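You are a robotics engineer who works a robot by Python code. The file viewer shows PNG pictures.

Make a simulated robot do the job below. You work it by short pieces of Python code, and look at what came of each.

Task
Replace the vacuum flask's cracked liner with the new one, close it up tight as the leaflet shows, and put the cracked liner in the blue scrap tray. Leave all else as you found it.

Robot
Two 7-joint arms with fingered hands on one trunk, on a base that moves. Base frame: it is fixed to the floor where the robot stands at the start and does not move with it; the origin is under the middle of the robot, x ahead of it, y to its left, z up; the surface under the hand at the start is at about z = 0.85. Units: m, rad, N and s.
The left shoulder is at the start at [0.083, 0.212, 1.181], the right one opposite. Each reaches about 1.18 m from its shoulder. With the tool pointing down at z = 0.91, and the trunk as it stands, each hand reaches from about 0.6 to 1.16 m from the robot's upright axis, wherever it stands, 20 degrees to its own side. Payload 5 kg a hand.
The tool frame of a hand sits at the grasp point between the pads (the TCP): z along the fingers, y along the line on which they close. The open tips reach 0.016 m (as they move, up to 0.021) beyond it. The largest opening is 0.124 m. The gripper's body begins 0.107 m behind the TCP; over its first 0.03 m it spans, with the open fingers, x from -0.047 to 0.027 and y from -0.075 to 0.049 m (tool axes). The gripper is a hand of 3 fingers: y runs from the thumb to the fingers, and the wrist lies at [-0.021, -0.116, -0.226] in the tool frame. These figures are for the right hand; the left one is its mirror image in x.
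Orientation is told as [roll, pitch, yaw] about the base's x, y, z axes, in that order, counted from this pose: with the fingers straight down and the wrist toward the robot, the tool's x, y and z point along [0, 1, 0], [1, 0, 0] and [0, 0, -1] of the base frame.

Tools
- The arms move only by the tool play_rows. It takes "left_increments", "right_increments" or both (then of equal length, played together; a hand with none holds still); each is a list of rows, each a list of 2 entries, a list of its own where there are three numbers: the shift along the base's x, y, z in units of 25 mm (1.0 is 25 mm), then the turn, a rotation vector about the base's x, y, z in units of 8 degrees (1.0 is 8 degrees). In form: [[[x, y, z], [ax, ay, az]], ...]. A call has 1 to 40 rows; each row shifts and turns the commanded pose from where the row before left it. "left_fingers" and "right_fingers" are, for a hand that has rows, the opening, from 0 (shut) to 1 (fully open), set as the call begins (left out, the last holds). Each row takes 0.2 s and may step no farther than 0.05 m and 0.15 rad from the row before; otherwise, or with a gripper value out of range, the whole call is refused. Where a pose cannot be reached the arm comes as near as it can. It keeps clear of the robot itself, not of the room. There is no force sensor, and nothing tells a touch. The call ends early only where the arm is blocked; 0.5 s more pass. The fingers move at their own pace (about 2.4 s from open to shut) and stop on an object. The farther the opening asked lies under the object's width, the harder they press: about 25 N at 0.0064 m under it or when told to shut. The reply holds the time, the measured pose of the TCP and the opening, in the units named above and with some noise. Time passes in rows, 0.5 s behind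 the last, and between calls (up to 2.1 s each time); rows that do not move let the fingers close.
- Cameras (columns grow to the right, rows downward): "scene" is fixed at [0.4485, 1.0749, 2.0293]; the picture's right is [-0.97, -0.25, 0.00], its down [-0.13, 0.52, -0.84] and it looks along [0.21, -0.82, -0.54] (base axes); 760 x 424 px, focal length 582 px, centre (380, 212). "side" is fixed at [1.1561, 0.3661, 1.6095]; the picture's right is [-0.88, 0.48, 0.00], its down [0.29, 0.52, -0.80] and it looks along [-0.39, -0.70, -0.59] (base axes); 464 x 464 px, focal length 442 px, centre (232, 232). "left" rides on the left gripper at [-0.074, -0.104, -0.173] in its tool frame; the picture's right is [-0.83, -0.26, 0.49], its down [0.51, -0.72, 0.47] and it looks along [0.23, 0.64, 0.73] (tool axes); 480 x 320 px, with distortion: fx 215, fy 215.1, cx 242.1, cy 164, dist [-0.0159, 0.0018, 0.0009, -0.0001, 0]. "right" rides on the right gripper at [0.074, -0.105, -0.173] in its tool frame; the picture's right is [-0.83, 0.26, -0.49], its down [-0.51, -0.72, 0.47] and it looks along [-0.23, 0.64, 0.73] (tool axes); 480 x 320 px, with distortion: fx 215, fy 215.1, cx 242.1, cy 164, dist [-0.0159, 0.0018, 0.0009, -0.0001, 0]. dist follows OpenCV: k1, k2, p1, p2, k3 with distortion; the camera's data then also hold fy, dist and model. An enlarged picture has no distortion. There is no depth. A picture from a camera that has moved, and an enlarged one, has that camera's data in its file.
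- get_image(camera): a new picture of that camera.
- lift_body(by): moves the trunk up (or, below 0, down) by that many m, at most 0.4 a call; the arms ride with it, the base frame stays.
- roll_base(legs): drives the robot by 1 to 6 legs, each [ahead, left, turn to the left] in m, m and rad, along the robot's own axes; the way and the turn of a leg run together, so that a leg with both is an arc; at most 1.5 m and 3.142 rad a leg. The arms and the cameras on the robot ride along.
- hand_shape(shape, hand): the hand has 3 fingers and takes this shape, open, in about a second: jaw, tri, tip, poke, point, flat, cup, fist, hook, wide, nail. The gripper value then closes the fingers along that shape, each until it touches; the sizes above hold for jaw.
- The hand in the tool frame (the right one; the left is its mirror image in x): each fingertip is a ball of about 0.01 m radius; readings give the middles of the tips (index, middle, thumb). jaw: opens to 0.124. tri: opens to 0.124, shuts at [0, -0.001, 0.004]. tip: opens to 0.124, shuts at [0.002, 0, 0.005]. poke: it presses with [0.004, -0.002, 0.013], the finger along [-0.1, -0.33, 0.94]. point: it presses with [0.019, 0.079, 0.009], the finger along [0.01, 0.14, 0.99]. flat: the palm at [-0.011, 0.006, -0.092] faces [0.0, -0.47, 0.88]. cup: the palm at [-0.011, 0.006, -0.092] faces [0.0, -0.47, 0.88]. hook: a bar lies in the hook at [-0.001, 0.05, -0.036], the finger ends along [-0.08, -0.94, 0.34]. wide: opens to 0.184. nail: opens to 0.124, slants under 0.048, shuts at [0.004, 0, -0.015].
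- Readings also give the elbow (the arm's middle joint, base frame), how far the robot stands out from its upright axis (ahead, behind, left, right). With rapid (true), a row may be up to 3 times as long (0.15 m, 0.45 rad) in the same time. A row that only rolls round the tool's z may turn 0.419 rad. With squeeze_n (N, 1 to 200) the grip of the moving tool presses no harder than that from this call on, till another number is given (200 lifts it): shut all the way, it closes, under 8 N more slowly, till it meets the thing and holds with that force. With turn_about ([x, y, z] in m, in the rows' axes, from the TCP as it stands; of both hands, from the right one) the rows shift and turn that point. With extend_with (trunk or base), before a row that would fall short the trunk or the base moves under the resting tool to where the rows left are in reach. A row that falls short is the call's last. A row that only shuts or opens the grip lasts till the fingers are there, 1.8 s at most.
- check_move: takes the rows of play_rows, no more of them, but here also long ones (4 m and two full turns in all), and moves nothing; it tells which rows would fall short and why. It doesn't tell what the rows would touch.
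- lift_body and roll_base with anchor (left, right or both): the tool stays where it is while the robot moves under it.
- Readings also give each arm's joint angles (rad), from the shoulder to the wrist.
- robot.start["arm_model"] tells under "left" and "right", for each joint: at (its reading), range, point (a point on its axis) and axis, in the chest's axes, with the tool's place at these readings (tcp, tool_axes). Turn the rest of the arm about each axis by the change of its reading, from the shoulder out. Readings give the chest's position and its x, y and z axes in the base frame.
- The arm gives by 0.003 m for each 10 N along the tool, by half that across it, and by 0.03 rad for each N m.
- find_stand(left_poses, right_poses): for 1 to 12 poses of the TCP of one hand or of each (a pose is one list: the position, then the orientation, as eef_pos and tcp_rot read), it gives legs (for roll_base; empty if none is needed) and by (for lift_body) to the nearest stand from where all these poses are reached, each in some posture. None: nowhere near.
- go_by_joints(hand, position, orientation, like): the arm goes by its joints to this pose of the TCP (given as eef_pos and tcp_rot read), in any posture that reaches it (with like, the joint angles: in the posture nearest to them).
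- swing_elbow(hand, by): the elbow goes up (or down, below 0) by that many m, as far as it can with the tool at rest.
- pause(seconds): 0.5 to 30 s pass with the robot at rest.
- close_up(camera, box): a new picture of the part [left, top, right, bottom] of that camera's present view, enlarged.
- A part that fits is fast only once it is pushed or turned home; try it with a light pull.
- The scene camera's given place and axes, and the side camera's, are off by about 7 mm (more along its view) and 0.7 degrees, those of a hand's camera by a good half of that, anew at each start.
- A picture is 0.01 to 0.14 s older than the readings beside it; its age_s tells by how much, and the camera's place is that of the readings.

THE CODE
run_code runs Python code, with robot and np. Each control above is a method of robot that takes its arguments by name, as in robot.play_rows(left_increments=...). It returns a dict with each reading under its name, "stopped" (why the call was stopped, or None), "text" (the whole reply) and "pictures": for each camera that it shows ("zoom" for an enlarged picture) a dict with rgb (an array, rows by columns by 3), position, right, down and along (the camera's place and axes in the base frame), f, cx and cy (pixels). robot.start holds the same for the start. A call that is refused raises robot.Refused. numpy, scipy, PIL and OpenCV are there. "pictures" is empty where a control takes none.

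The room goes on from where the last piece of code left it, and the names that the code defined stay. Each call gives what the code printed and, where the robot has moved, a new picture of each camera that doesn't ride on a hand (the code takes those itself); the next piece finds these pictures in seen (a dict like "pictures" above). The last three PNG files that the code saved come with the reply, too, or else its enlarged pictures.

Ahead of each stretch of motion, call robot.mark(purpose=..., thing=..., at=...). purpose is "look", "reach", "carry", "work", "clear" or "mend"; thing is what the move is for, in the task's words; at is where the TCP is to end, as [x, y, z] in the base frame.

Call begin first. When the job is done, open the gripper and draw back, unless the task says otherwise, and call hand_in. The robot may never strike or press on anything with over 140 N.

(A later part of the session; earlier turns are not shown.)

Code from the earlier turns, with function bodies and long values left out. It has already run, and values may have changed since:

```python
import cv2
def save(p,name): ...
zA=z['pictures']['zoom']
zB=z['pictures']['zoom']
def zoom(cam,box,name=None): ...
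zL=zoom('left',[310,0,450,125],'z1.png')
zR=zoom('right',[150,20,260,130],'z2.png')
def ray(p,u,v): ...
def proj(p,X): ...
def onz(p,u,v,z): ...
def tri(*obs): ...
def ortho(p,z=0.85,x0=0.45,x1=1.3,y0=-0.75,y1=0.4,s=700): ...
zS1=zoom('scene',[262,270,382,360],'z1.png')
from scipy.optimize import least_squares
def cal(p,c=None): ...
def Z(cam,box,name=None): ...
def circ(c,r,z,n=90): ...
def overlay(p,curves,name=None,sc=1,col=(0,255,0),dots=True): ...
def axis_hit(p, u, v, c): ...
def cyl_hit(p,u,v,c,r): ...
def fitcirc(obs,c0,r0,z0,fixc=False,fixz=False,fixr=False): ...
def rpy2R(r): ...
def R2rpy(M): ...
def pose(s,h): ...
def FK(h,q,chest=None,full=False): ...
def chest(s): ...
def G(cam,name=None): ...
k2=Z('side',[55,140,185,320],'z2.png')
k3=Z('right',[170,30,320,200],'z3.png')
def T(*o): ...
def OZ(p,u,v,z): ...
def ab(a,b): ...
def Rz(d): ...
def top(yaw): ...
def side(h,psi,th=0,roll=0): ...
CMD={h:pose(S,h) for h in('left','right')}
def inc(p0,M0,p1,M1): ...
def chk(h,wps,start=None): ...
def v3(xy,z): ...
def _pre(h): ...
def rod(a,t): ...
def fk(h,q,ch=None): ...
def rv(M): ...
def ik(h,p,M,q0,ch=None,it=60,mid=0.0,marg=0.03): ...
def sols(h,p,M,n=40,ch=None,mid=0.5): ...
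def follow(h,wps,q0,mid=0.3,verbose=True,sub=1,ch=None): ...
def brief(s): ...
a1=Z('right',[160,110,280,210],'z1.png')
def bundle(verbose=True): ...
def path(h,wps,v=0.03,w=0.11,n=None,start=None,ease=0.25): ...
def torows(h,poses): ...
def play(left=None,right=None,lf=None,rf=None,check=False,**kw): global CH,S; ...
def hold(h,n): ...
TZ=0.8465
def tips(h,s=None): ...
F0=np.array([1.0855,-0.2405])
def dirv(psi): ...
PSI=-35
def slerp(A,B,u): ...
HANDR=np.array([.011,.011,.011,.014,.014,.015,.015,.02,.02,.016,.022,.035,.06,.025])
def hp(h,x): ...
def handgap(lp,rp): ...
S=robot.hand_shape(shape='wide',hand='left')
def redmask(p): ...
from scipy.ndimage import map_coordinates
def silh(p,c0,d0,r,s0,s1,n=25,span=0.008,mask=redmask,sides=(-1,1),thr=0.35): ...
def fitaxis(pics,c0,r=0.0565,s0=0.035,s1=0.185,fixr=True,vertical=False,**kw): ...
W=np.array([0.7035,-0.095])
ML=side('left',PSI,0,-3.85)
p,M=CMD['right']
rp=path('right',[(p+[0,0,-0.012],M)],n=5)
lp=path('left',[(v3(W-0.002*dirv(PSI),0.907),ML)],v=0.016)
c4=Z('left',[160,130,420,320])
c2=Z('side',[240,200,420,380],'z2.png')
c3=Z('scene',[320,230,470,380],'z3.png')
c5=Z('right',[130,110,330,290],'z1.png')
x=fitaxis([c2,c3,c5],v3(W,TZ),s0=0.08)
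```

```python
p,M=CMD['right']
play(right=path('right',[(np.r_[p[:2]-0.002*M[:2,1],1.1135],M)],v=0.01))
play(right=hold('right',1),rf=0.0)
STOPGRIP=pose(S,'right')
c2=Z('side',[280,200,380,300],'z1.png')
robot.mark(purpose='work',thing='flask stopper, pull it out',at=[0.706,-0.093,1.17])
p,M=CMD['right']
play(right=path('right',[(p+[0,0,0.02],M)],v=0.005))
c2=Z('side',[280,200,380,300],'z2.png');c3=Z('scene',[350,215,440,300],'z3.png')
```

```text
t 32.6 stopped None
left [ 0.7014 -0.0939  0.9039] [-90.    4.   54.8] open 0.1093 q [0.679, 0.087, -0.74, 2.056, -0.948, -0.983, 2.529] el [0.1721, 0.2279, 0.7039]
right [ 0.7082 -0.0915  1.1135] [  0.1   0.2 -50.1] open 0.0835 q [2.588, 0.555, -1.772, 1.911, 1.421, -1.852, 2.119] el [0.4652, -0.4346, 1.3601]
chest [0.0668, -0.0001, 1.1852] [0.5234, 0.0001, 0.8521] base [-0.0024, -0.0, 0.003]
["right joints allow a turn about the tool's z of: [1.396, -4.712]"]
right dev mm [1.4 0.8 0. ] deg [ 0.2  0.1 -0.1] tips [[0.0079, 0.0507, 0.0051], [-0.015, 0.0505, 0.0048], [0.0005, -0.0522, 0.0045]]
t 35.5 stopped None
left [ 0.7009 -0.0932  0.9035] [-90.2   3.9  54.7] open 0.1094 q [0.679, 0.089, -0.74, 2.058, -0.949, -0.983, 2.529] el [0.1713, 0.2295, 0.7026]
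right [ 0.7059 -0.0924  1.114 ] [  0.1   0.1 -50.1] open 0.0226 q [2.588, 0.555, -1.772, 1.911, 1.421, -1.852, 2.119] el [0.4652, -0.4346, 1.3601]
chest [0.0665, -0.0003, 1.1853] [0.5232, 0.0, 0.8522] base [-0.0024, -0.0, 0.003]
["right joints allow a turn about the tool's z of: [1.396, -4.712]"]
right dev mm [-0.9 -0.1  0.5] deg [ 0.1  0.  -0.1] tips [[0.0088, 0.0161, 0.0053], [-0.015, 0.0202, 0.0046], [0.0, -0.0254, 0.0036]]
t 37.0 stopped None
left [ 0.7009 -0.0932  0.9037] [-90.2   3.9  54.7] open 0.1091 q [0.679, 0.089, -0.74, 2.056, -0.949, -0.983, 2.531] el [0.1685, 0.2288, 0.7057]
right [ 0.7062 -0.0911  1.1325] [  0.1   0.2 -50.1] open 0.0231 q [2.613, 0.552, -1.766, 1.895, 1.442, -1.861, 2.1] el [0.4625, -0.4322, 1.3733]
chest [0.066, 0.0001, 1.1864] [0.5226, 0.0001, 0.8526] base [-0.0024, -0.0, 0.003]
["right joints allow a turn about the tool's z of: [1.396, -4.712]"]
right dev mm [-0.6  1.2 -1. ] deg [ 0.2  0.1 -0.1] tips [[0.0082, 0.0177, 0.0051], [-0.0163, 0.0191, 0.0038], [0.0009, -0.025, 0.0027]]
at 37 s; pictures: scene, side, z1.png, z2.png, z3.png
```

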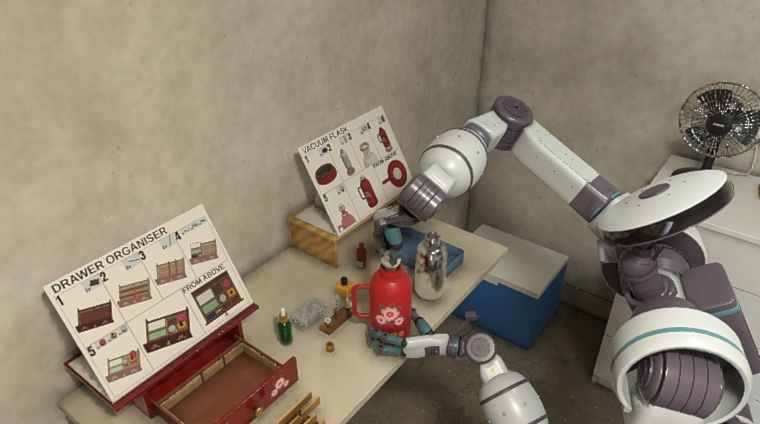

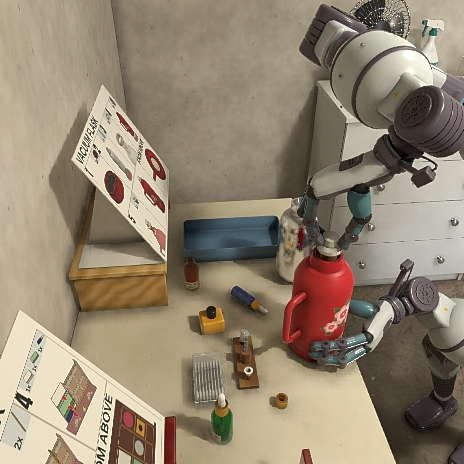

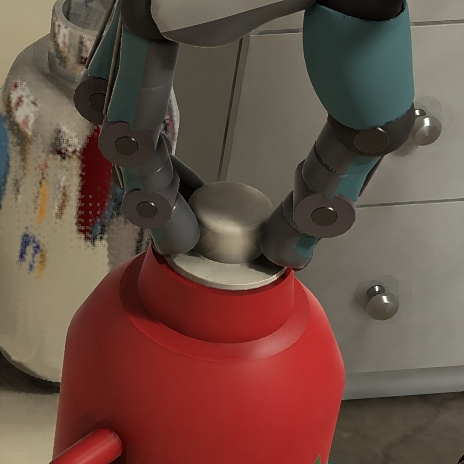

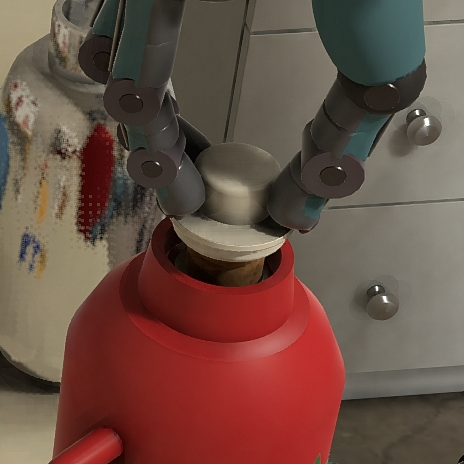

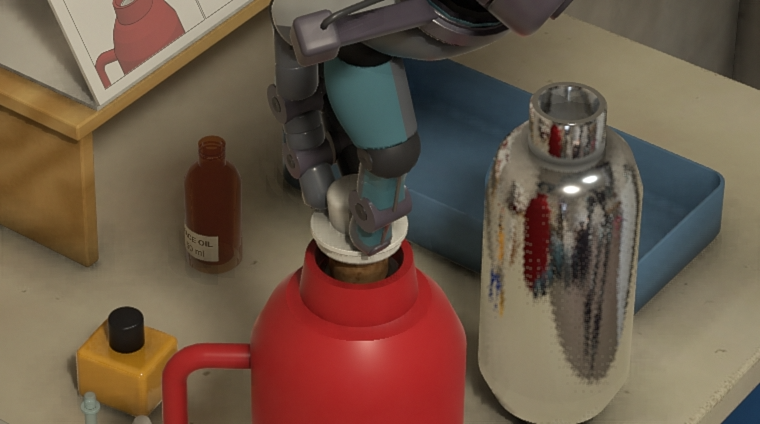

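```python
N0=np.array([0.6225,-0.2808])
def segd(a,b,c,d,n=25):
    A=a+np.outer(np.linspace(0,1,n),b-a);B=c+np.outer(np.linspace(0,1,n),d-c);return np.linalg.norm(A[:,None]-B[None],axis=2).min()
OBST={'newliner':(v3(N0,.89),v3(N0,1.04),.046),'flaskW':(v3(W,.89),v3(W,1.05),.057),'leaf':(np.array([.928,-.353,.976]),np.array([1.066,-.41,1.233]),.003),'oil':(np.array([.86,-.373,.85]),np.array([.86,-.373,.93]),.016),
 'pip':(np.array([.86,-.115,.85]),np.array([.86,-.115,.943]),.006),'bcap':(np.array([.877,-.235,.86]),np.array([.877,-.235,.882]),.028),'green':(np.array([.975,-.001,.85]),np.array([.975,-.001,.96]),.016)}
def clear(h,poses,q0=None,mid=0.2,step=2,obst=None,skip=()):
    q=np.array(S[h+'_joint angles'] if q0 is None else q0);best={};errs=[]
    for i,(p,M) in enumerate(poses):
        q,e,el=ik(h,p,M,q,mid=mid/4,it=25);errs.append(e)
        if i%step and i!=len(poses)-1: continue
        _,_,pts,_=fk(h,q);H=hp(h,(p,M))
        for n,(a,b,r) in (obst or OBST).items():
            if n in skip: continue
            d={'fore':segd(pts[3]+0.4*(pts[5]-pts[3]),pts[3]+0.75*(pts[5]-pts[3]),a,b)-.078-r,'arm':min(segd(pts[3],pts[5],a,b),segd(pts[1],pts[3],a,b))-.06-r,
               'hand':min(segd(x,x,a,b,n=15)-rr for x,rr in zip(H,HANDR))-r}
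            k=min(d,key=d.get)
            if n not in best or d[k]<best[n][0]: best[n]=(round(d[k],3),k,i)
    print('  ',{k:v for k,v in best.items() if v[0]<0.08},'maxerr %.3f'%max(errs),'end q',np.round(q,2),'el',np.round(el,2))
    return q
ST=np.array([0.945,-0.24])
p,M=CMD['right']
for yaw in(0,20,35):
    rp=path('right',[(p+[0,0,0.04],M),([0.78,-0.135,1.17],top(-50+(yaw+50)*.3)),([0.90,-0.21,1.06],top(-50+(yaw+50)*.8)),(v3(ST,0.96),top(yaw)),(v3(ST,0.90),top(yaw))])
    print(yaw);clear('right',rp[6:])
```

```text
0
   {'newliner': (np.float64(0.0), 'fore', 15), 'flaskW': (np.float64(0.041), 'hand', 2), 'leaf': (np.float64(0.074), 'hand', 15), 'bcap': (np.float64(-0.011), 'hand', 15)} maxerr 0.000 end q [ 1.92  0.73 -1.36  1.4   0.99 -1.12  0.74] el [ 0.46 -0.5   1.11]
20
   {'newliner': (np.float64(0.017), 'fore', 15), 'flaskW': (np.float64(0.044), 'hand', 2), 'leaf': (np.float64(0.064), 'hand', 15), 'oil': (np.float64(0.075), 'hand', 12), 'bcap': (np.float64(0.004), 'hand', 15)} maxerr 0.000 end q [ 1.88  0.73 -1.28  1.34  1.22 -1.02  0.26] el [ 0.45 -0.51  1.1 ]
35
   {'newliner': (np.float64(0.026), 'fore', 17), 'flaskW': (np.float64(0.047), 'hand', 4), 'leaf': (np.float64(0.052), 'hand', 17), 'oil': (np.float64(0.055), 'hand', 14), 'bcap': (np.float64(0.02), 'hand', 17)} maxerr 0.000 end q [ 1.85  0.71 -1.21  1.25  1.41 -1.04 -0.14] el [ 0.46 -0.5   1.09]
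at 37 s; pictures: none, as the robot has not moved
```

```python
ST=np.array([0.95,-0.235]);yaw=45
rp=path('right',[(p+[0,0,0.042],M),([0.775,-0.13,1.18],top(-28)),([0.89,-0.20,1.09],top(20)),(v3(ST,0.99),top(yaw)),(v3(ST,0.955),top(yaw))],v=0.028)
clear('right',rp[6:]+path('right',[(v3(ST,0.90),top(yaw))],start=rp[-1]))
t=play(right=rp,check=True)
if 'every row' in t:
    robot.mark(purpose='carry',thing='flask stopper',at=[0.95,-0.235,0.905])
    play(right=rp)
    d1=Z('side',[110,230,230,350],'z1.png');d2=Z('scene',[280,200,380,310],'z2.png');d3=Z('side',[280,210,380,310],'z3.png')
```

```text
{'newliner': (np.float64(0.024), 'fore', 21), 'flaskW': (np.float64(0.055), 'hand', 4), 'leaf': (np.float64(0.049), 'hand', 21), 'oil': (np.float64(0.052), 'hand', 21), 'bcap': (np.float64(0.027), 'hand', 21)} maxerr 0.000 end q [ 1.83  0.66 -1.13  1.15  1.5  -1.11 -0.41] el [ 0.47 -0.48  1.08]
25 rows: every row is in reach
right fingertips at the last pose, as now bent (base frame): [[0.956, -0.217, 0.949], [0.975, -0.232, 0.95], [0.931, -0.251, 0.951]]
t 42.2 stopped None
left [ 0.7009 -0.0933  0.9034] [-90.2   3.9  54.7] open 0.1176 q [0.675, 0.089, -0.742, 2.053, -0.953, -0.979, 2.536] el [0.1698, 0.2313, 0.7049]
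right [ 0.9507 -0.234   0.9556] [ 0.1  0.  44.7] open 0.0227 q [2.108, 0.703, -1.546, 1.161, 1.791, -0.977, -0.396] el [0.4707, -0.4933, 1.1763]
chest [0.0664, -0.0008, 1.1881] [0.5209, 0.0, 0.8536] base [-0.0024, -0.0, 0.003]
["right joints allow a turn about the tool's z of: [2.967, -0.873]"]
right dev mm [0.7 1.  0.6] deg [ 0.   0.  -0.3] tips [[0.0083, 0.0172, 0.0036], [-0.0161, 0.0187, 0.0044], [0.0009, -0.025, 0.0027]]
at 42 s; pictures: scene, side, z1.png, z2.png, z3.png
```

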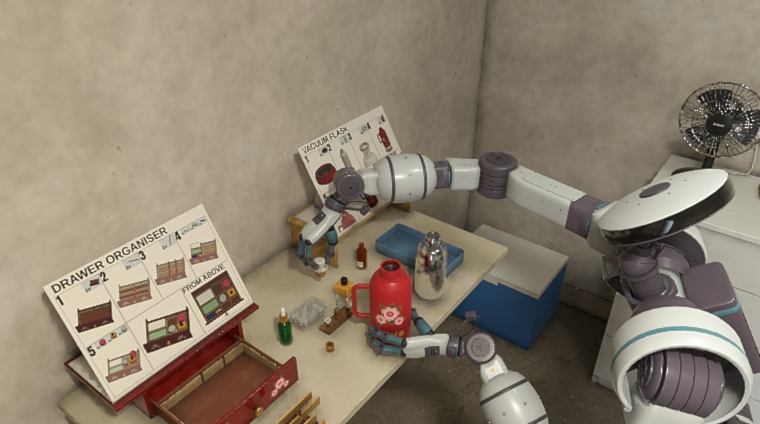

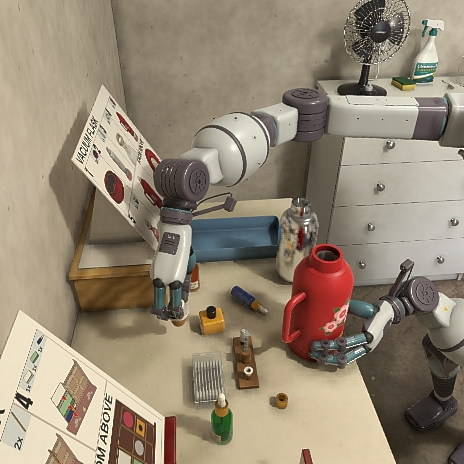

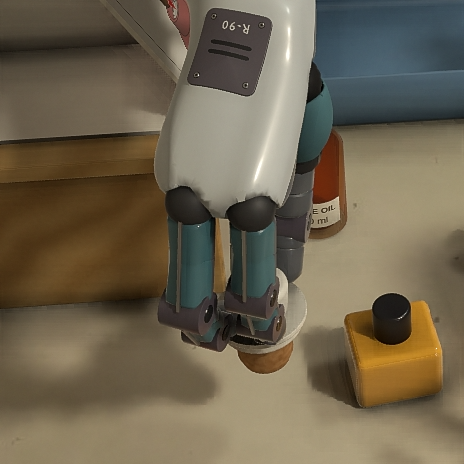

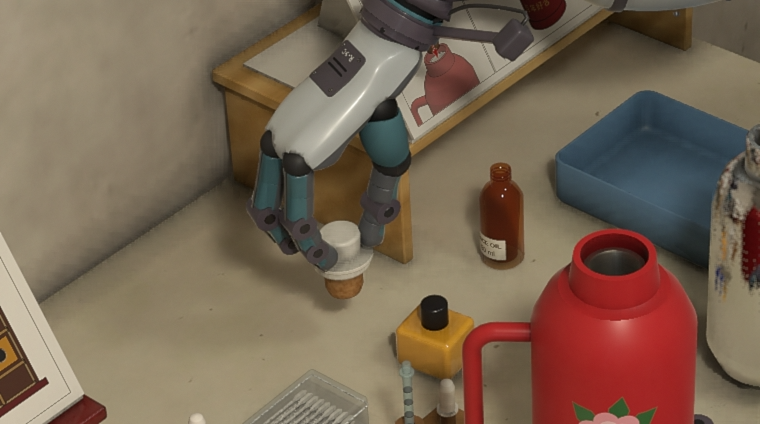

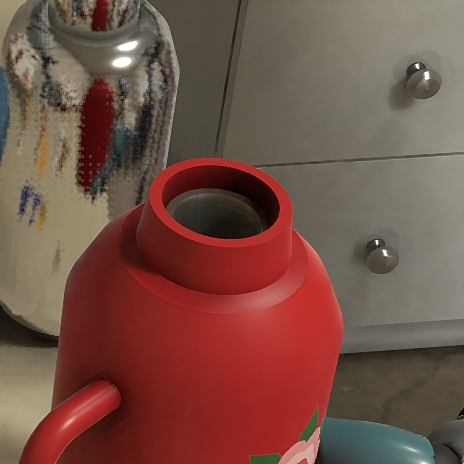

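```python
d4=Z('scene',[300,250,340,286],'z1.png');d5=Z('side',[150,280,210,340],'z2.png');d6=Z('right',[170,130,310,250],'z3.png')
print(S['left_fingertips'])
```

```text
[[-0.009, 0.0618, 0.0056], [0.0157, 0.0637, 0.006], [0.0, -0.0664, 0.0044]]
at 42 s; pictures: z1.png, z2.png, z3.png
```

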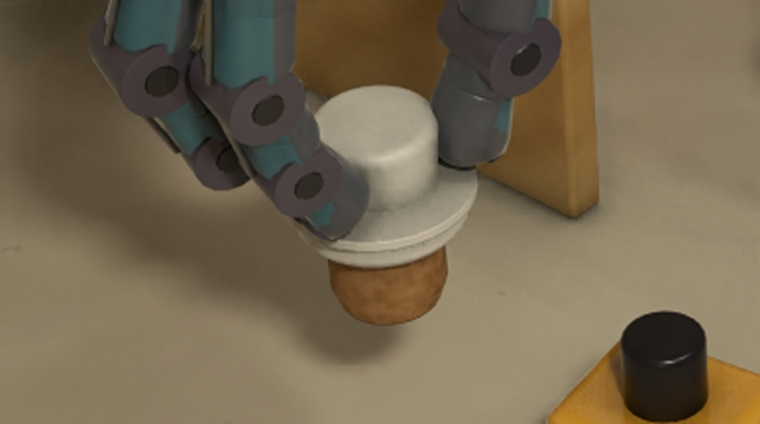

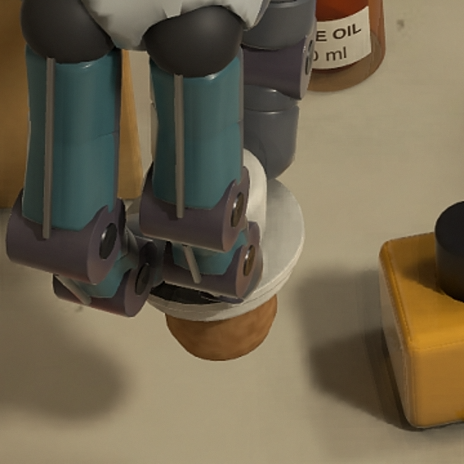

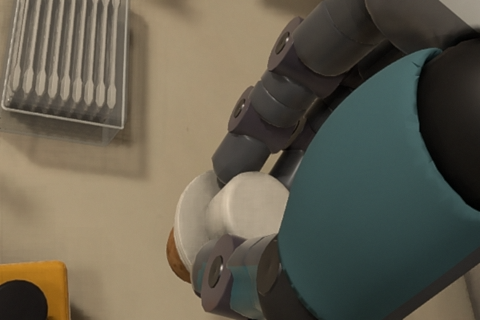

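```python
p,M=pose(S,'right')
fl=fitcirc([(d4,[(476,178),(465,208),(430,232),(385,243),(340,240),(305,222)]),(d5,[(280,185),(302,225),(292,265),(255,293)]),(d6,[(213,170),(188,190),(178,222),(183,255)])],p[:2],.025,.938);print('flange top',fl,M.T@(v3(fl[0],fl[2])-p))
c=fl[0]
print('cork bottom',fitcirc([(d4,[(345,307),(362,319),(388,324),(415,318),(433,303)]),(d5,[(180,343),(200,357),(222,360),(248,353),(266,335)])],c,.013,.905))
print('cork bottom fixc',fitcirc([(d4,[(345,307),(362,319),(388,324),(415,318),(433,303)]),(d5,[(180,343),(200,357),(222,360),(248,353),(266,335)])],c,.013,.905,fixc=True))
print([axis_hit(d4,u,v,c) for u,v in[(330,275),(447,270),(340,302),(437,297)]],[axis_hit(d5,u,v,c) for u,v in[(166,318),(277,305)]])
print('table z by stand foot',T((k2,356,426),(k3,150,227),(zA,626,290)), 'specks',T((d2,288,313),(zS1,356,103)) )
print('mouth',fitcirc([(d3,[(162,200),(180,172),(220,165),(262,182),(280,213),(265,233),(225,239),(180,226)])],W,.023,1.096,fixz=True),fitcirc([(d3,[(149,198),(175,165),(220,158),(270,175),(293,212),(272,241),(225,247),(172,232)]),(d2,[(572,250),(585,233),(615,228),(645,235),(657,255),(640,276),(610,281),(582,270)])],W,.028,1.096))
overlay(d4,[circ(c,.025,fl[2]),circ(c,.0125,.9045),circ(c,.015,.912)],'z1.png')
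```

```text
flange top (array([ 0.9519, -0.2396]), np.float64(0.0244), np.float64(0.9389), np.float64(0.63)) [-0.0048 -0.0031  0.0167]
cork bottom (array([ 0.9516, -0.2388]), np.float64(0.0125), np.float64(0.9039), np.float64(0.19))
cork bottom fixc (array([ 0.9519, -0.2396]), np.float64(0.0125), np.float64(0.9032), np.float64(0.56))
[(-0.014920189185268858, np.float64(0.9107761294939845)), (0.015105222292568759, np.float64(0.9092099227481767)), (-0.012907349016202682, np.float64(0.9016169125809714)), (0.012067844161918721, np.float64(0.9005644342850534))] [(-0.014430947724557257, np.float64(0.9092997400768759)), (0.01564158629218587, np.float64(0.9085961965769331))]
table z by stand foot (array([ 0.9358, -0.3491,  0.8483]), [0.0014, 0.0032, 0.0026]) specks (array([0.4467, 1.0646, 2.0254]), [0.0, 0.0])
mouth (array([ 0.7039, -0.0924]), np.float64(0.0231), 1.096, np.float64(0.44)) (array([ 0.7022, -0.0944]), np.float64(0.0285), np.float64(1.0944), np.float64(1.11))
at 42 s; pictures: z1.png
```

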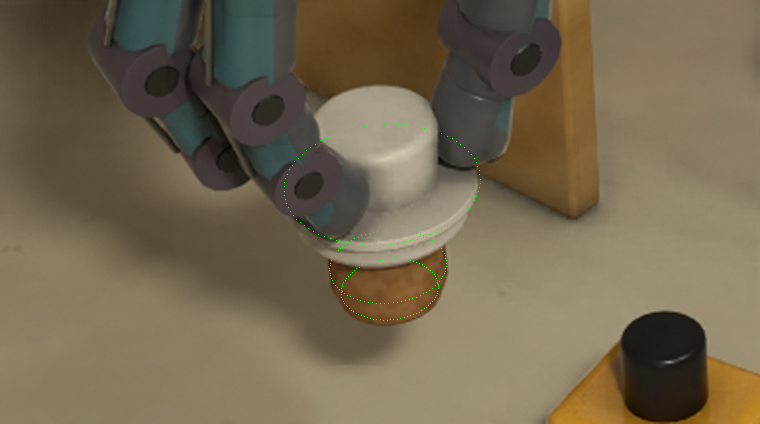

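```python
p,M=CMD['right']
play(right=path('right',[(v3(p,0.912),M)],v=0.014)+[(v3(p,z),M) for z in(0.907,0.903,0.9005,0.899)])
d4=Z('scene',[300,265,345,301],'z1.png');d5=Z('side',[150,295,210,355],'z2.png')
```

```text
t 44.5 stopped None
left [ 0.7008 -0.0933  0.9036] [-90.2   3.9  54.8] open 0.1176 q [0.684, 0.086, -0.74, 2.061, -0.946, -0.986, 2.522] el [0.1693, 0.2309, 0.7]
right [ 0.95   -0.2338  0.902 ] [-0.1 -0.2 44.9] open 0.0228 q [2.068, 0.705, -1.573, 1.164, 1.789, -0.911, -0.412] el [0.4724, -0.4951, 1.1507]
chest [0.0653, 0.0002, 1.1815] [0.5256, 0.0001, 0.8507] base [-0.0024, -0.0, 0.003]
["right joints allow a turn about the tool's z of: [2.967, -0.873]"]
right dev mm [0.  1.2 3. ] deg [ 0.1 -0.2 -0.1] tips [[0.0093, 0.0157, 0.0047], [-0.0147, 0.0192, 0.004], [0.0009, -0.025, 0.0027]]
at 44 s; pictures: scene, side, z1.png, z2.png
```

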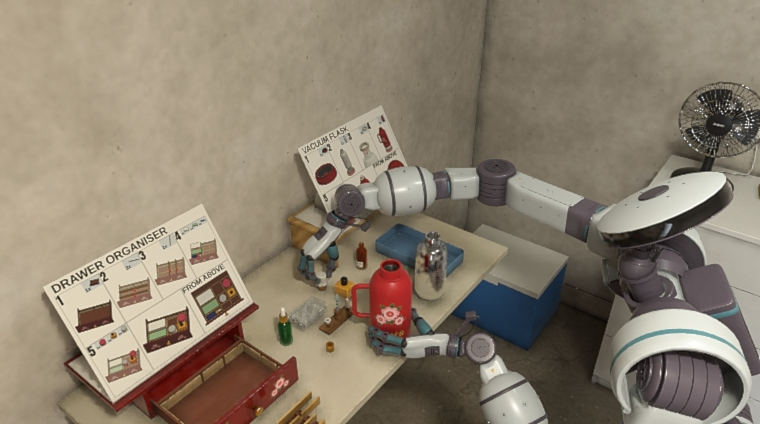

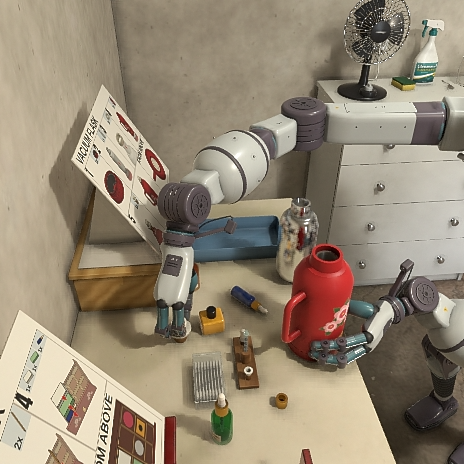

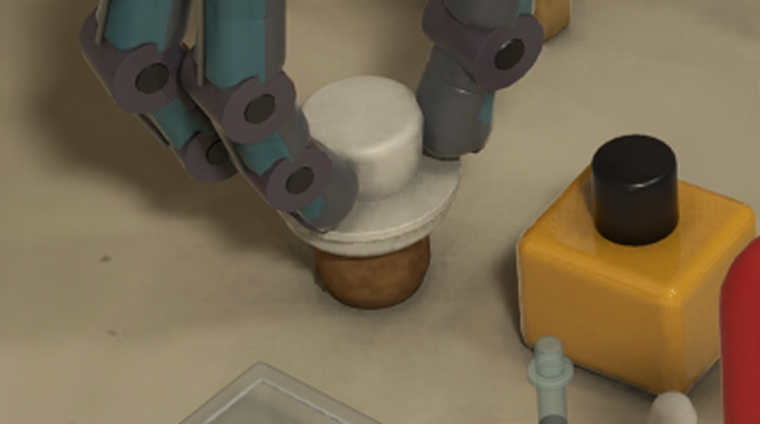

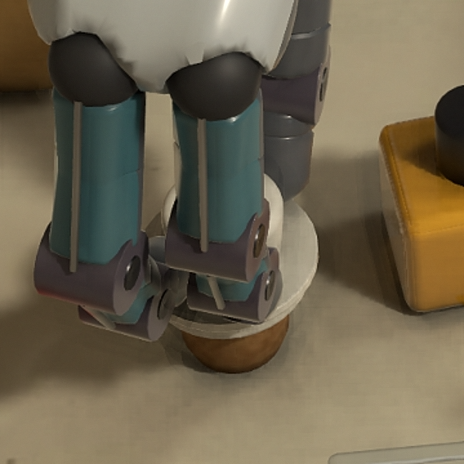

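```python
TZ=0.8495
p,M=CMD['right']
robot.mark(purpose='clear',thing='flask stopper',at=[0.95,-0.235,0.96])
play(right=[(v3(p,0.902),M)])
STOPREST=CMD['right']
play(right=hold('right',1),rf=0.45)
d4=Z('scene',[300,265,345,301],'z1.png')
AX=np.array([-0.004,-0.0015,0])  # flask axis in the right tool frame when the neck is held
def neck(c,z,yaw): return (v3(c,z)-top(yaw)@AX,top(yaw))
W=np.array([0.7028,-0.0938])
rp=path('right',[(v3(p,0.97),M),([0.89,-0.20,1.09],top(20)),([0.78,-0.135,1.15],top(-20)),neck(W,1.135,-45),neck(W,1.089,-50)],v=0.03)
clear('right',rp[4:],skip=['flaskW']);play(right=rp,check=True)
for x in rp[-12:]: print(np.round(x[0],3),np.round(R2rpy(x[1])[2]*57.3))
```

```text
t 45.1 stopped None
left [ 0.7008 -0.0933  0.9036] [-90.1   3.9  54.8] open 0.1176 q [0.684, 0.086, -0.74, 2.061, -0.946, -0.986, 2.522] el [0.1734, 0.2278, 0.7026]
right [ 0.9502 -0.2343  0.9024] [ 0.1 -0.1 44.9] open 0.0221 q [2.068, 0.705, -1.569, 1.162, 1.791, -0.915, -0.414] el [0.4724, -0.4951, 1.1507]
chest [0.0658, 0.0002, 1.1814] [0.526, 0.0001, 0.8505] base [-0.0024, -0.0, 0.003]
["right joints allow a turn about the tool's z of: [2.967, -0.873]"]
right dev mm [0.2 0.7 0.4] deg [ 0.1 -0.  -0.1] tips [[0.0089, 0.0156, 0.0047], [-0.0147, 0.0192, 0.004], [0.0009, -0.025, 0.0027]]
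t 46.7 stopped None
left [ 0.7008 -0.0932  0.9036] [-90.1   3.9  54.7] open 0.1173 q [0.684, 0.087, -0.74, 2.063, -0.944, -0.986, 2.522] el [0.1734, 0.2278, 0.7026]
right [ 0.9499 -0.2343  0.9017] [ 0.  -0.1 44.8] open 0.057 q [2.068, 0.705, -1.571, 1.162, 1.791, -0.915, -0.412] el [0.4724, -0.4951, 1.1507]
chest [0.0667, -0.0002, 1.1808] [0.5261, 0.0, 0.8504] base [-0.0024, -0.0, 0.003]
["right joints allow a turn about the tool's z of: [2.967, -0.873]"]
right dev mm [-0.1  0.7 -0.3] deg [ 0.1 -0.1 -0.2] tips [[0.0078, 0.0379, 0.005], [-0.0153, 0.038, 0.0037], [0.0, -0.0391, 0.003]]
   {'newliner': (np.float64(0.074), 'fore', 0), 'leaf': (np.float64(0.056), 'hand', 0), 'oil': (np.float64(0.058), 'hand', 0), 'bcap': (np.float64(0.062), 'hand', 0)} maxerr 0.000 end q [ 2.57  0.56 -1.78  1.93  1.39 -1.84  2.14] el [ 0.47 -0.44  1.34]
25 rows: every row is in reach
right fingertips at the last pose, as now bent (base frame): [[0.737, -0.116, 1.084], [0.719, -0.131, 1.085], [0.681, -0.062, 1.086]]
[ 0.823 -0.16   1.139] -5.0
[ 0.805 -0.15   1.146] -11.0
[ 0.787 -0.139  1.15 ] -18.0
[ 0.767 -0.127  1.15 ] -24.0
[ 0.743 -0.113  1.147] -30.0
[ 0.721 -0.1    1.143] -37.0
[ 0.709 -0.093  1.138] -42.0
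[ 0.707 -0.092  1.132] -46.0
[ 0.707 -0.092  1.116] -48.0
[ 0.707 -0.092  1.101] -49.0
[ 0.707 -0.092  1.092] -50.0
[ 0.707 -0.092  1.089] -50.0
at 47 s; pictures: scene, side, z1.png
```

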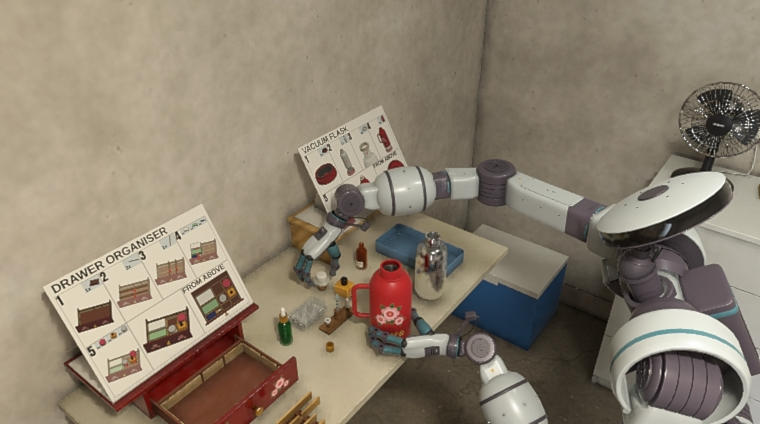

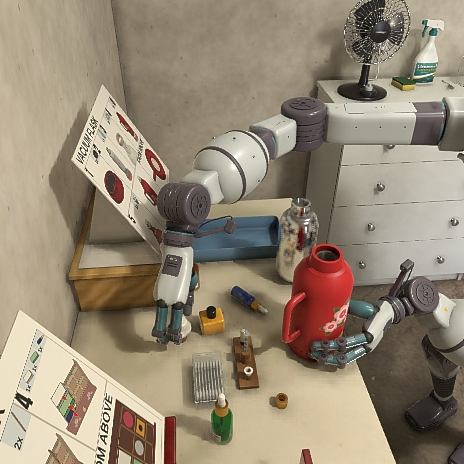

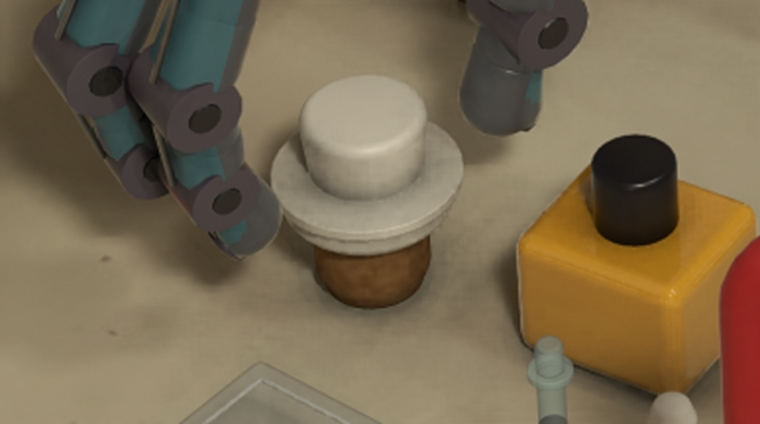

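```python
robot.mark(purpose='reach',thing="vacuum flask's neck",at=[0.707,-0.092,1.089])
play(right=rp,rf=0.7)
play(right=hold('right',1),rf=0.0)
e1=Z('side',[240,200,420,380],'z1.png');e2=Z('scene',[290,230,440,370],'z2.png')
```

```text
t 52.0 stopped None
left [ 0.7009 -0.0933  0.9035] [-90.1   3.9  54.8] open 0.1175 q [0.679, 0.089, -0.742, 2.054, -0.951, -0.981, 2.532] el [0.1716, 0.2273, 0.7042]
right [ 0.7053 -0.0927  1.0889] [  0.2   0.2 -49.7] open 0.0846 q [2.564, 0.559, -1.794, 1.934, 1.393, -1.826, 2.145] el [0.4716, -0.4342, 1.3497]
chest [0.065, -0.0002, 1.1861] [0.5225, 0.0, 0.8527] base [-0.0024, -0.0, 0.003]
["right joints allow a turn about the tool's z of: [1.396, -4.887]"]
right dev mm [-1.5 -0.3 -0.1] deg [ 0.3 -0.1  0.3] tips [[0.0084, 0.053, 0.0044], [-0.0156, 0.0524, 0.004], [0.0001, -0.0543, 0.0026]]
t 54.1 stopped None
left [ 0.7009 -0.0932  0.9034] [-90.1   3.7  54.9] open 0.1183 q [0.679, 0.089, -0.742, 2.054, -0.953, -0.981, 2.532] el [0.1716, 0.2273, 0.7042]
right [ 0.7053 -0.0928  1.0892] [  0.2   0.2 -49.7] open 0.0491 q [2.564, 0.559, -1.794, 1.934, 1.395, -1.826, 2.145] el [0.4716, -0.4342, 1.3497]
chest [0.065, -0.0002, 1.1861] [0.5225, 0.0, 0.8527] base [-0.0024, -0.0, 0.003]
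["right joints allow a turn about the tool's z of: [1.396, -4.887]"]
right dev mm [-1.5 -0.4  0.2] deg [ 0.3 -0.1  0.3] tips [[0.0095, 0.0333, 0.0047], [-0.0166, 0.0361, 0.0049], [-0.0007, -0.0343, 0.0029]]
at 54 s; pictures: scene, side, z1.png, z2.png
```

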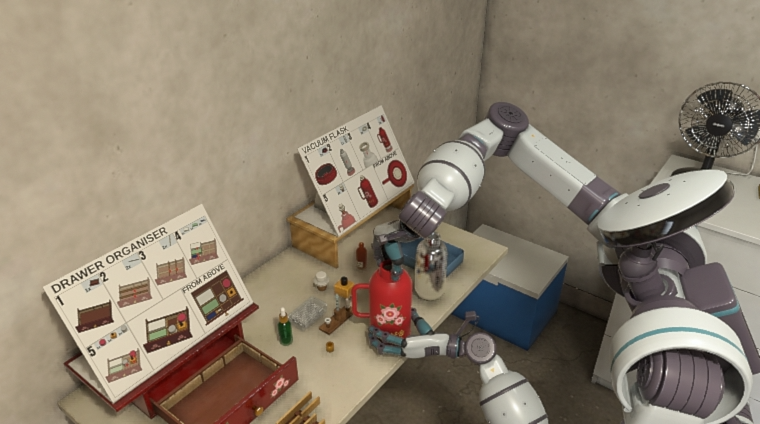

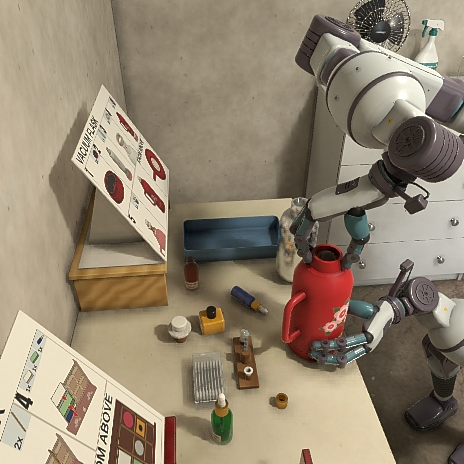

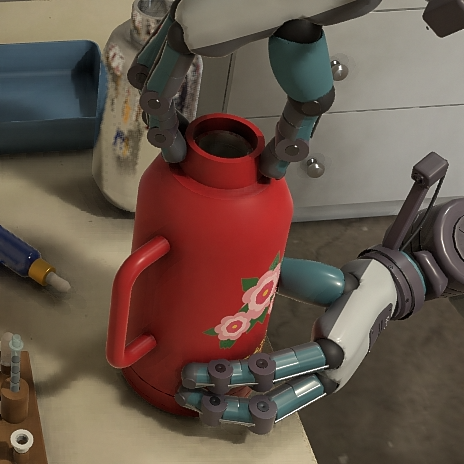

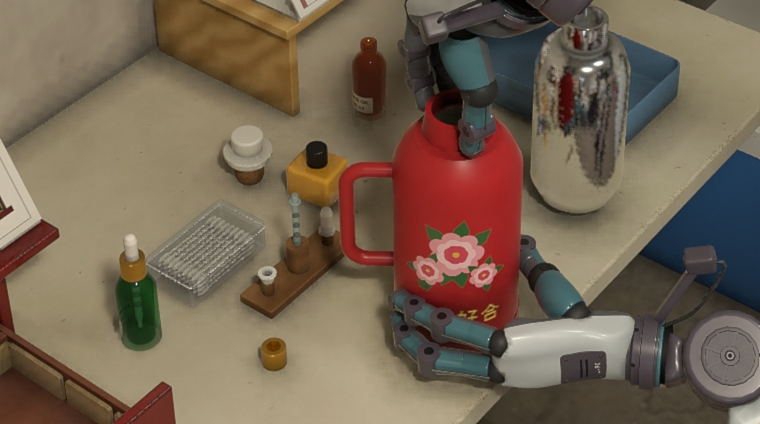

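```python
tl=tips('left');print(tl)
lift=tl[[0,2],2].mean()-0.011-TZ;print('lift',lift)
robot.mark(purpose='reach',thing="vacuum flask's base ring",at=[0.701,-0.093,0.904])
play(left=hold('left',1),lf=0.74)
p,M=CMD['right']
play(right=path('right',[(p+[0,0,lift+0.001],M)],v=0.012))
e1=Z('side',[270,290,390,400],'z1.png');e2=Z('scene',[350,300,450,370],'z2.png');e3=Z('left',[120,110,380,320],'z3.png')
print(tips('left'))
```

```text
[[ 0.7415 -0.0471  0.9071]
 [ 0.7413 -0.0473  0.8838]
 [ 0.6665 -0.1502  0.9082]]
lift 0.04714547702904137
t 55.7 stopped None
left [ 0.7009 -0.0935  0.9035] [-90.    3.9  54.8] open 0.1321 q [0.679, 0.089, -0.742, 2.054, -0.951, -0.983, 2.532] el [0.1716, 0.2273, 0.7042]
right [ 0.7055 -0.0929  1.0894] [  0.3   0.2 -49.7] open 0.0481 q [2.564, 0.559, -1.794, 1.934, 1.393, -1.826, 2.145] el [0.4716, -0.4342, 1.3497]
chest [0.065, -0.0003, 1.1861] [0.5225, -0.0001, 0.8527] base [-0.0024, -0.0, 0.003]
["left joints allow a turn about the tool's z of: [6.283, -1.92]"]
left dev mm [-1.   0.4 -3.5] deg [-0.   0.  -0.2] tips [[-0.0079, 0.0731, 0.0026], [0.0162, 0.0762, 0.0018], [0.0, -0.0797, -0.0012]]
t 57.3 stopped None
left [ 0.7013 -0.0934  0.9032] [-90.    3.9  54.8] open 0.1318 q [0.679, 0.089, -0.742, 2.054, -0.951, -0.983, 2.532] el [0.1716, 0.2273, 0.7042]
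right [ 0.7067 -0.092   1.1386] [  0.2   0.3 -49.7] open 0.0471 q [2.615, 0.555, -1.759, 1.895, 1.44, -1.862, 2.091] el [0.46, -0.4333, 1.3719]
chest [0.0655, -0.0003, 1.1861] [0.5229, -0.0001, 0.8524] base [-0.0024, -0.0, 0.003]
["right joints allow a turn about the tool's z of: [1.396, -4.712]"]
right dev mm [-0.1  0.4  1.5] deg [0.4 0.  0.3] tips [[0.008, 0.0325, 0.0052], [-0.0153, 0.0356, 0.0049], [-0.0007, -0.0343, 0.0029]]
[[ 0.7459 -0.036   0.9065]
 [ 0.7459 -0.0332  0.8819]
 [ 0.6557 -0.1566  0.9085]]
at 58 s; pictures: scene, side, z1.png, z2.png, z3.png
```

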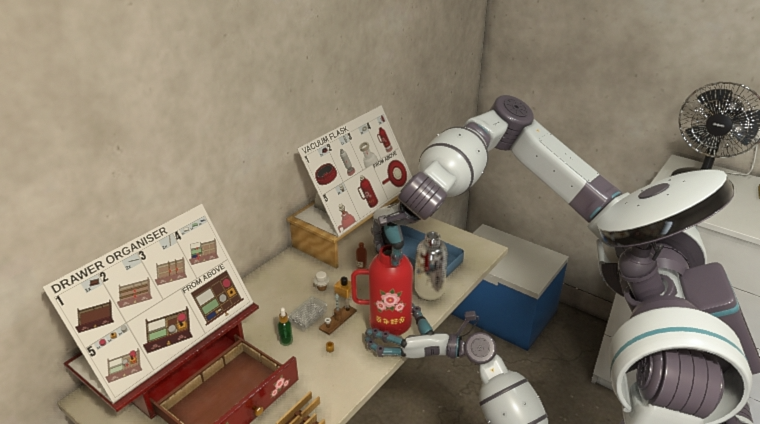

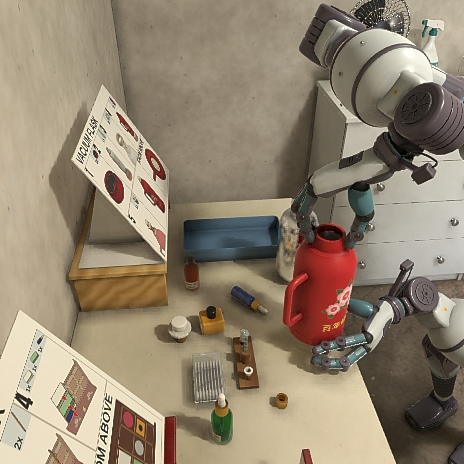

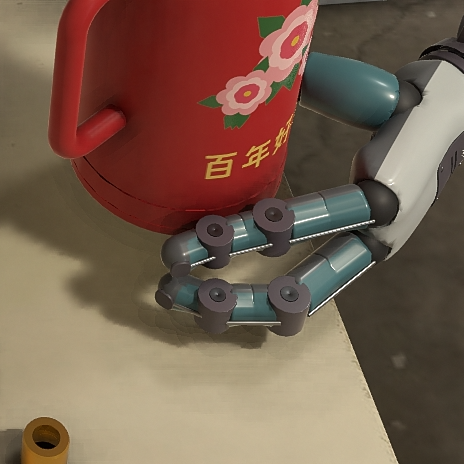

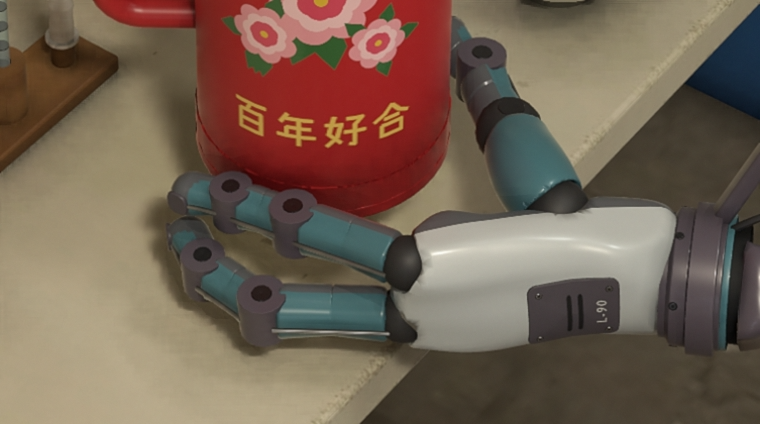

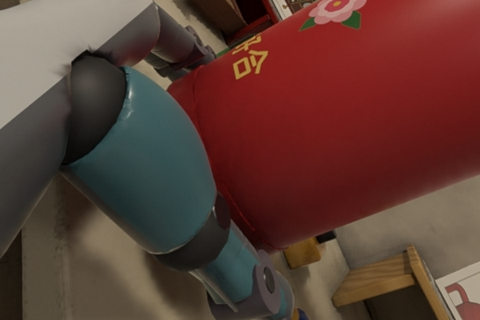

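```python
e4=Z('side',[270,210,390,360]);e5=Z('scene',[340,250,450,360])
x=fitaxis([e4,e5,e3],v3(W,0.90),vertical=True,s0=0.03,s1=0.17)
c=x[:2]
print('seam',cyl_hit(e1,140,200,c,.057),cyl_hit(e1,180,208,c,.057),cyl_hit(e2,350,181,c,.057),cyl_hit(e2,400,168,c,.057))
print('bottom',cyl_hit(e1,160,233,c,.055),cyl_hit(e2,360,216,c,.055))
print('left index hubs',T((e1,214,229),(e2,231,185)),T((e1,274,214),(e2,293,205)),'tip',T((e1,180,250),(e2,187,189)),'mid tip',T((e1,178,290),(e2,187,232)))
p,M=pose(S,'left');print('axis in left tool',M.T@(v3(c,p[2])-p))
overlay(e2,[tips('left'),circ(c,.0575,.9185)],'z1.png');overlay(e1,[tips('left'),circ(c,.0575,.9185)],'z2.png',sc=2)
```

```text
axis at z=0.900: [ 0.7022 -0.0966] tilt deg [0. 0.] r 0.0565 {('side', -1): (15, 0.26), ('side', 1): (11, 0.01), ('scene', -1): (25, -0.18), ('scene', 1): (21, 0.01), ('left', 1): (8, 0.91), ('left', -1): (13, 0.9)}
seam [ 0.7504 -0.0662  0.9194] [ 0.7366 -0.0511  0.9208] [ 0.6778 -0.0451  0.9208] [ 0.6585 -0.0601  0.9189]
bottom [ 0.7411 -0.0577  0.8968] [ 0.6739 -0.0494  0.8963]
left index hubs (array([ 0.7286, -0.0332,  0.9184]), [0.0003, 0.0003]) (array([ 0.6984, -0.0236,  0.9224]), [0.0002, 0.0002]) tip (array([ 0.7485, -0.034 ,  0.9118]), [0.0012, 0.0012]) mid tip (array([ 0.7489, -0.0308,  0.8864]), [0.0005, 0.0005])
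axis in left tool [ 0.0001 -0.0021  0.0026]
at 58 s; pictures: z1.png, z2.png
```

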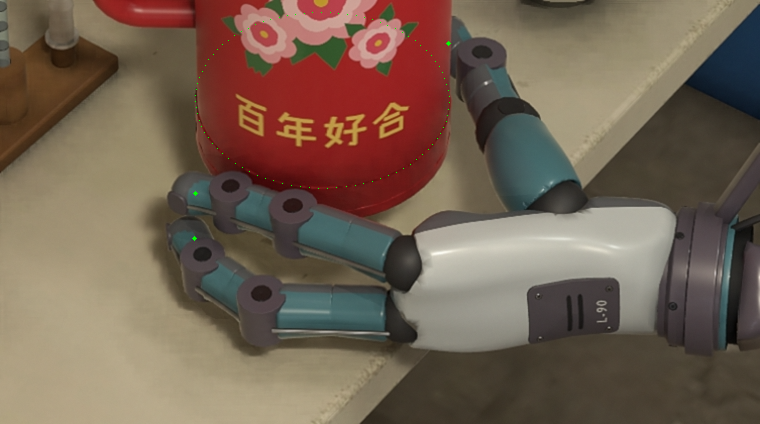

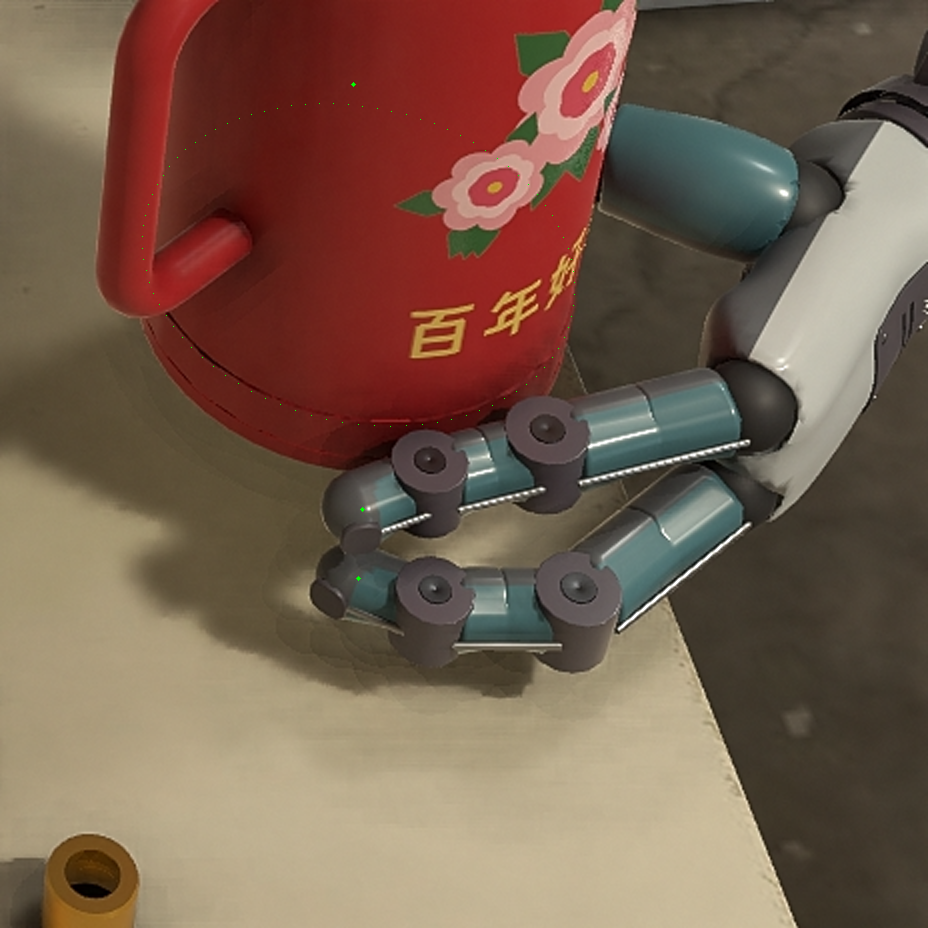

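```python
play(left=hold('left',5),lf=0.54)
e1=Z('side',[270,290,390,400],'z1.png');e2=Z('scene',[350,300,450,370],'z2.png');e3=Z('left',[120,110,380,320],'z3.png')
print(tips('left'))
```

```text
t 59.7 stopped None
left [ 0.7012 -0.0936  0.9033] [-90.1   3.9  54.6] open 0.0993 q [0.679, 0.093, -0.742, 2.056, -0.948, -0.979, 2.531] el [0.1695, 0.2288, 0.7071]
right [ 0.7068 -0.0933  1.1357] [  0.2   0.1 -49.7] open 0.0466 q [2.615, 0.557, -1.759, 1.897, 1.438, -1.859, 2.089] el [0.4618, -0.4325, 1.3714]
chest [0.0675, 0.0001, 1.1863] [0.5229, -0.0001, 0.8524] base [-0.0024, -0.0, 0.003]
["left joints allow a turn about the tool's z of: [6.283, -1.92]"]
left dev mm [-0.7  0.3 -3.7] deg [-0.1 -0.  -0.4] tips [[-0.0089, 0.0631, 0.0039], [0.0156, 0.0424, 0.0043], [0.002, -0.0656, 0.0044]]
[[ 0.7412 -0.044   0.9079]
 [ 0.7286 -0.0625  0.8849]
 [ 0.6668 -0.1496  0.9058]]
at 60 s; pictures: scene, side, z1.png, z2.png, z3.png
```

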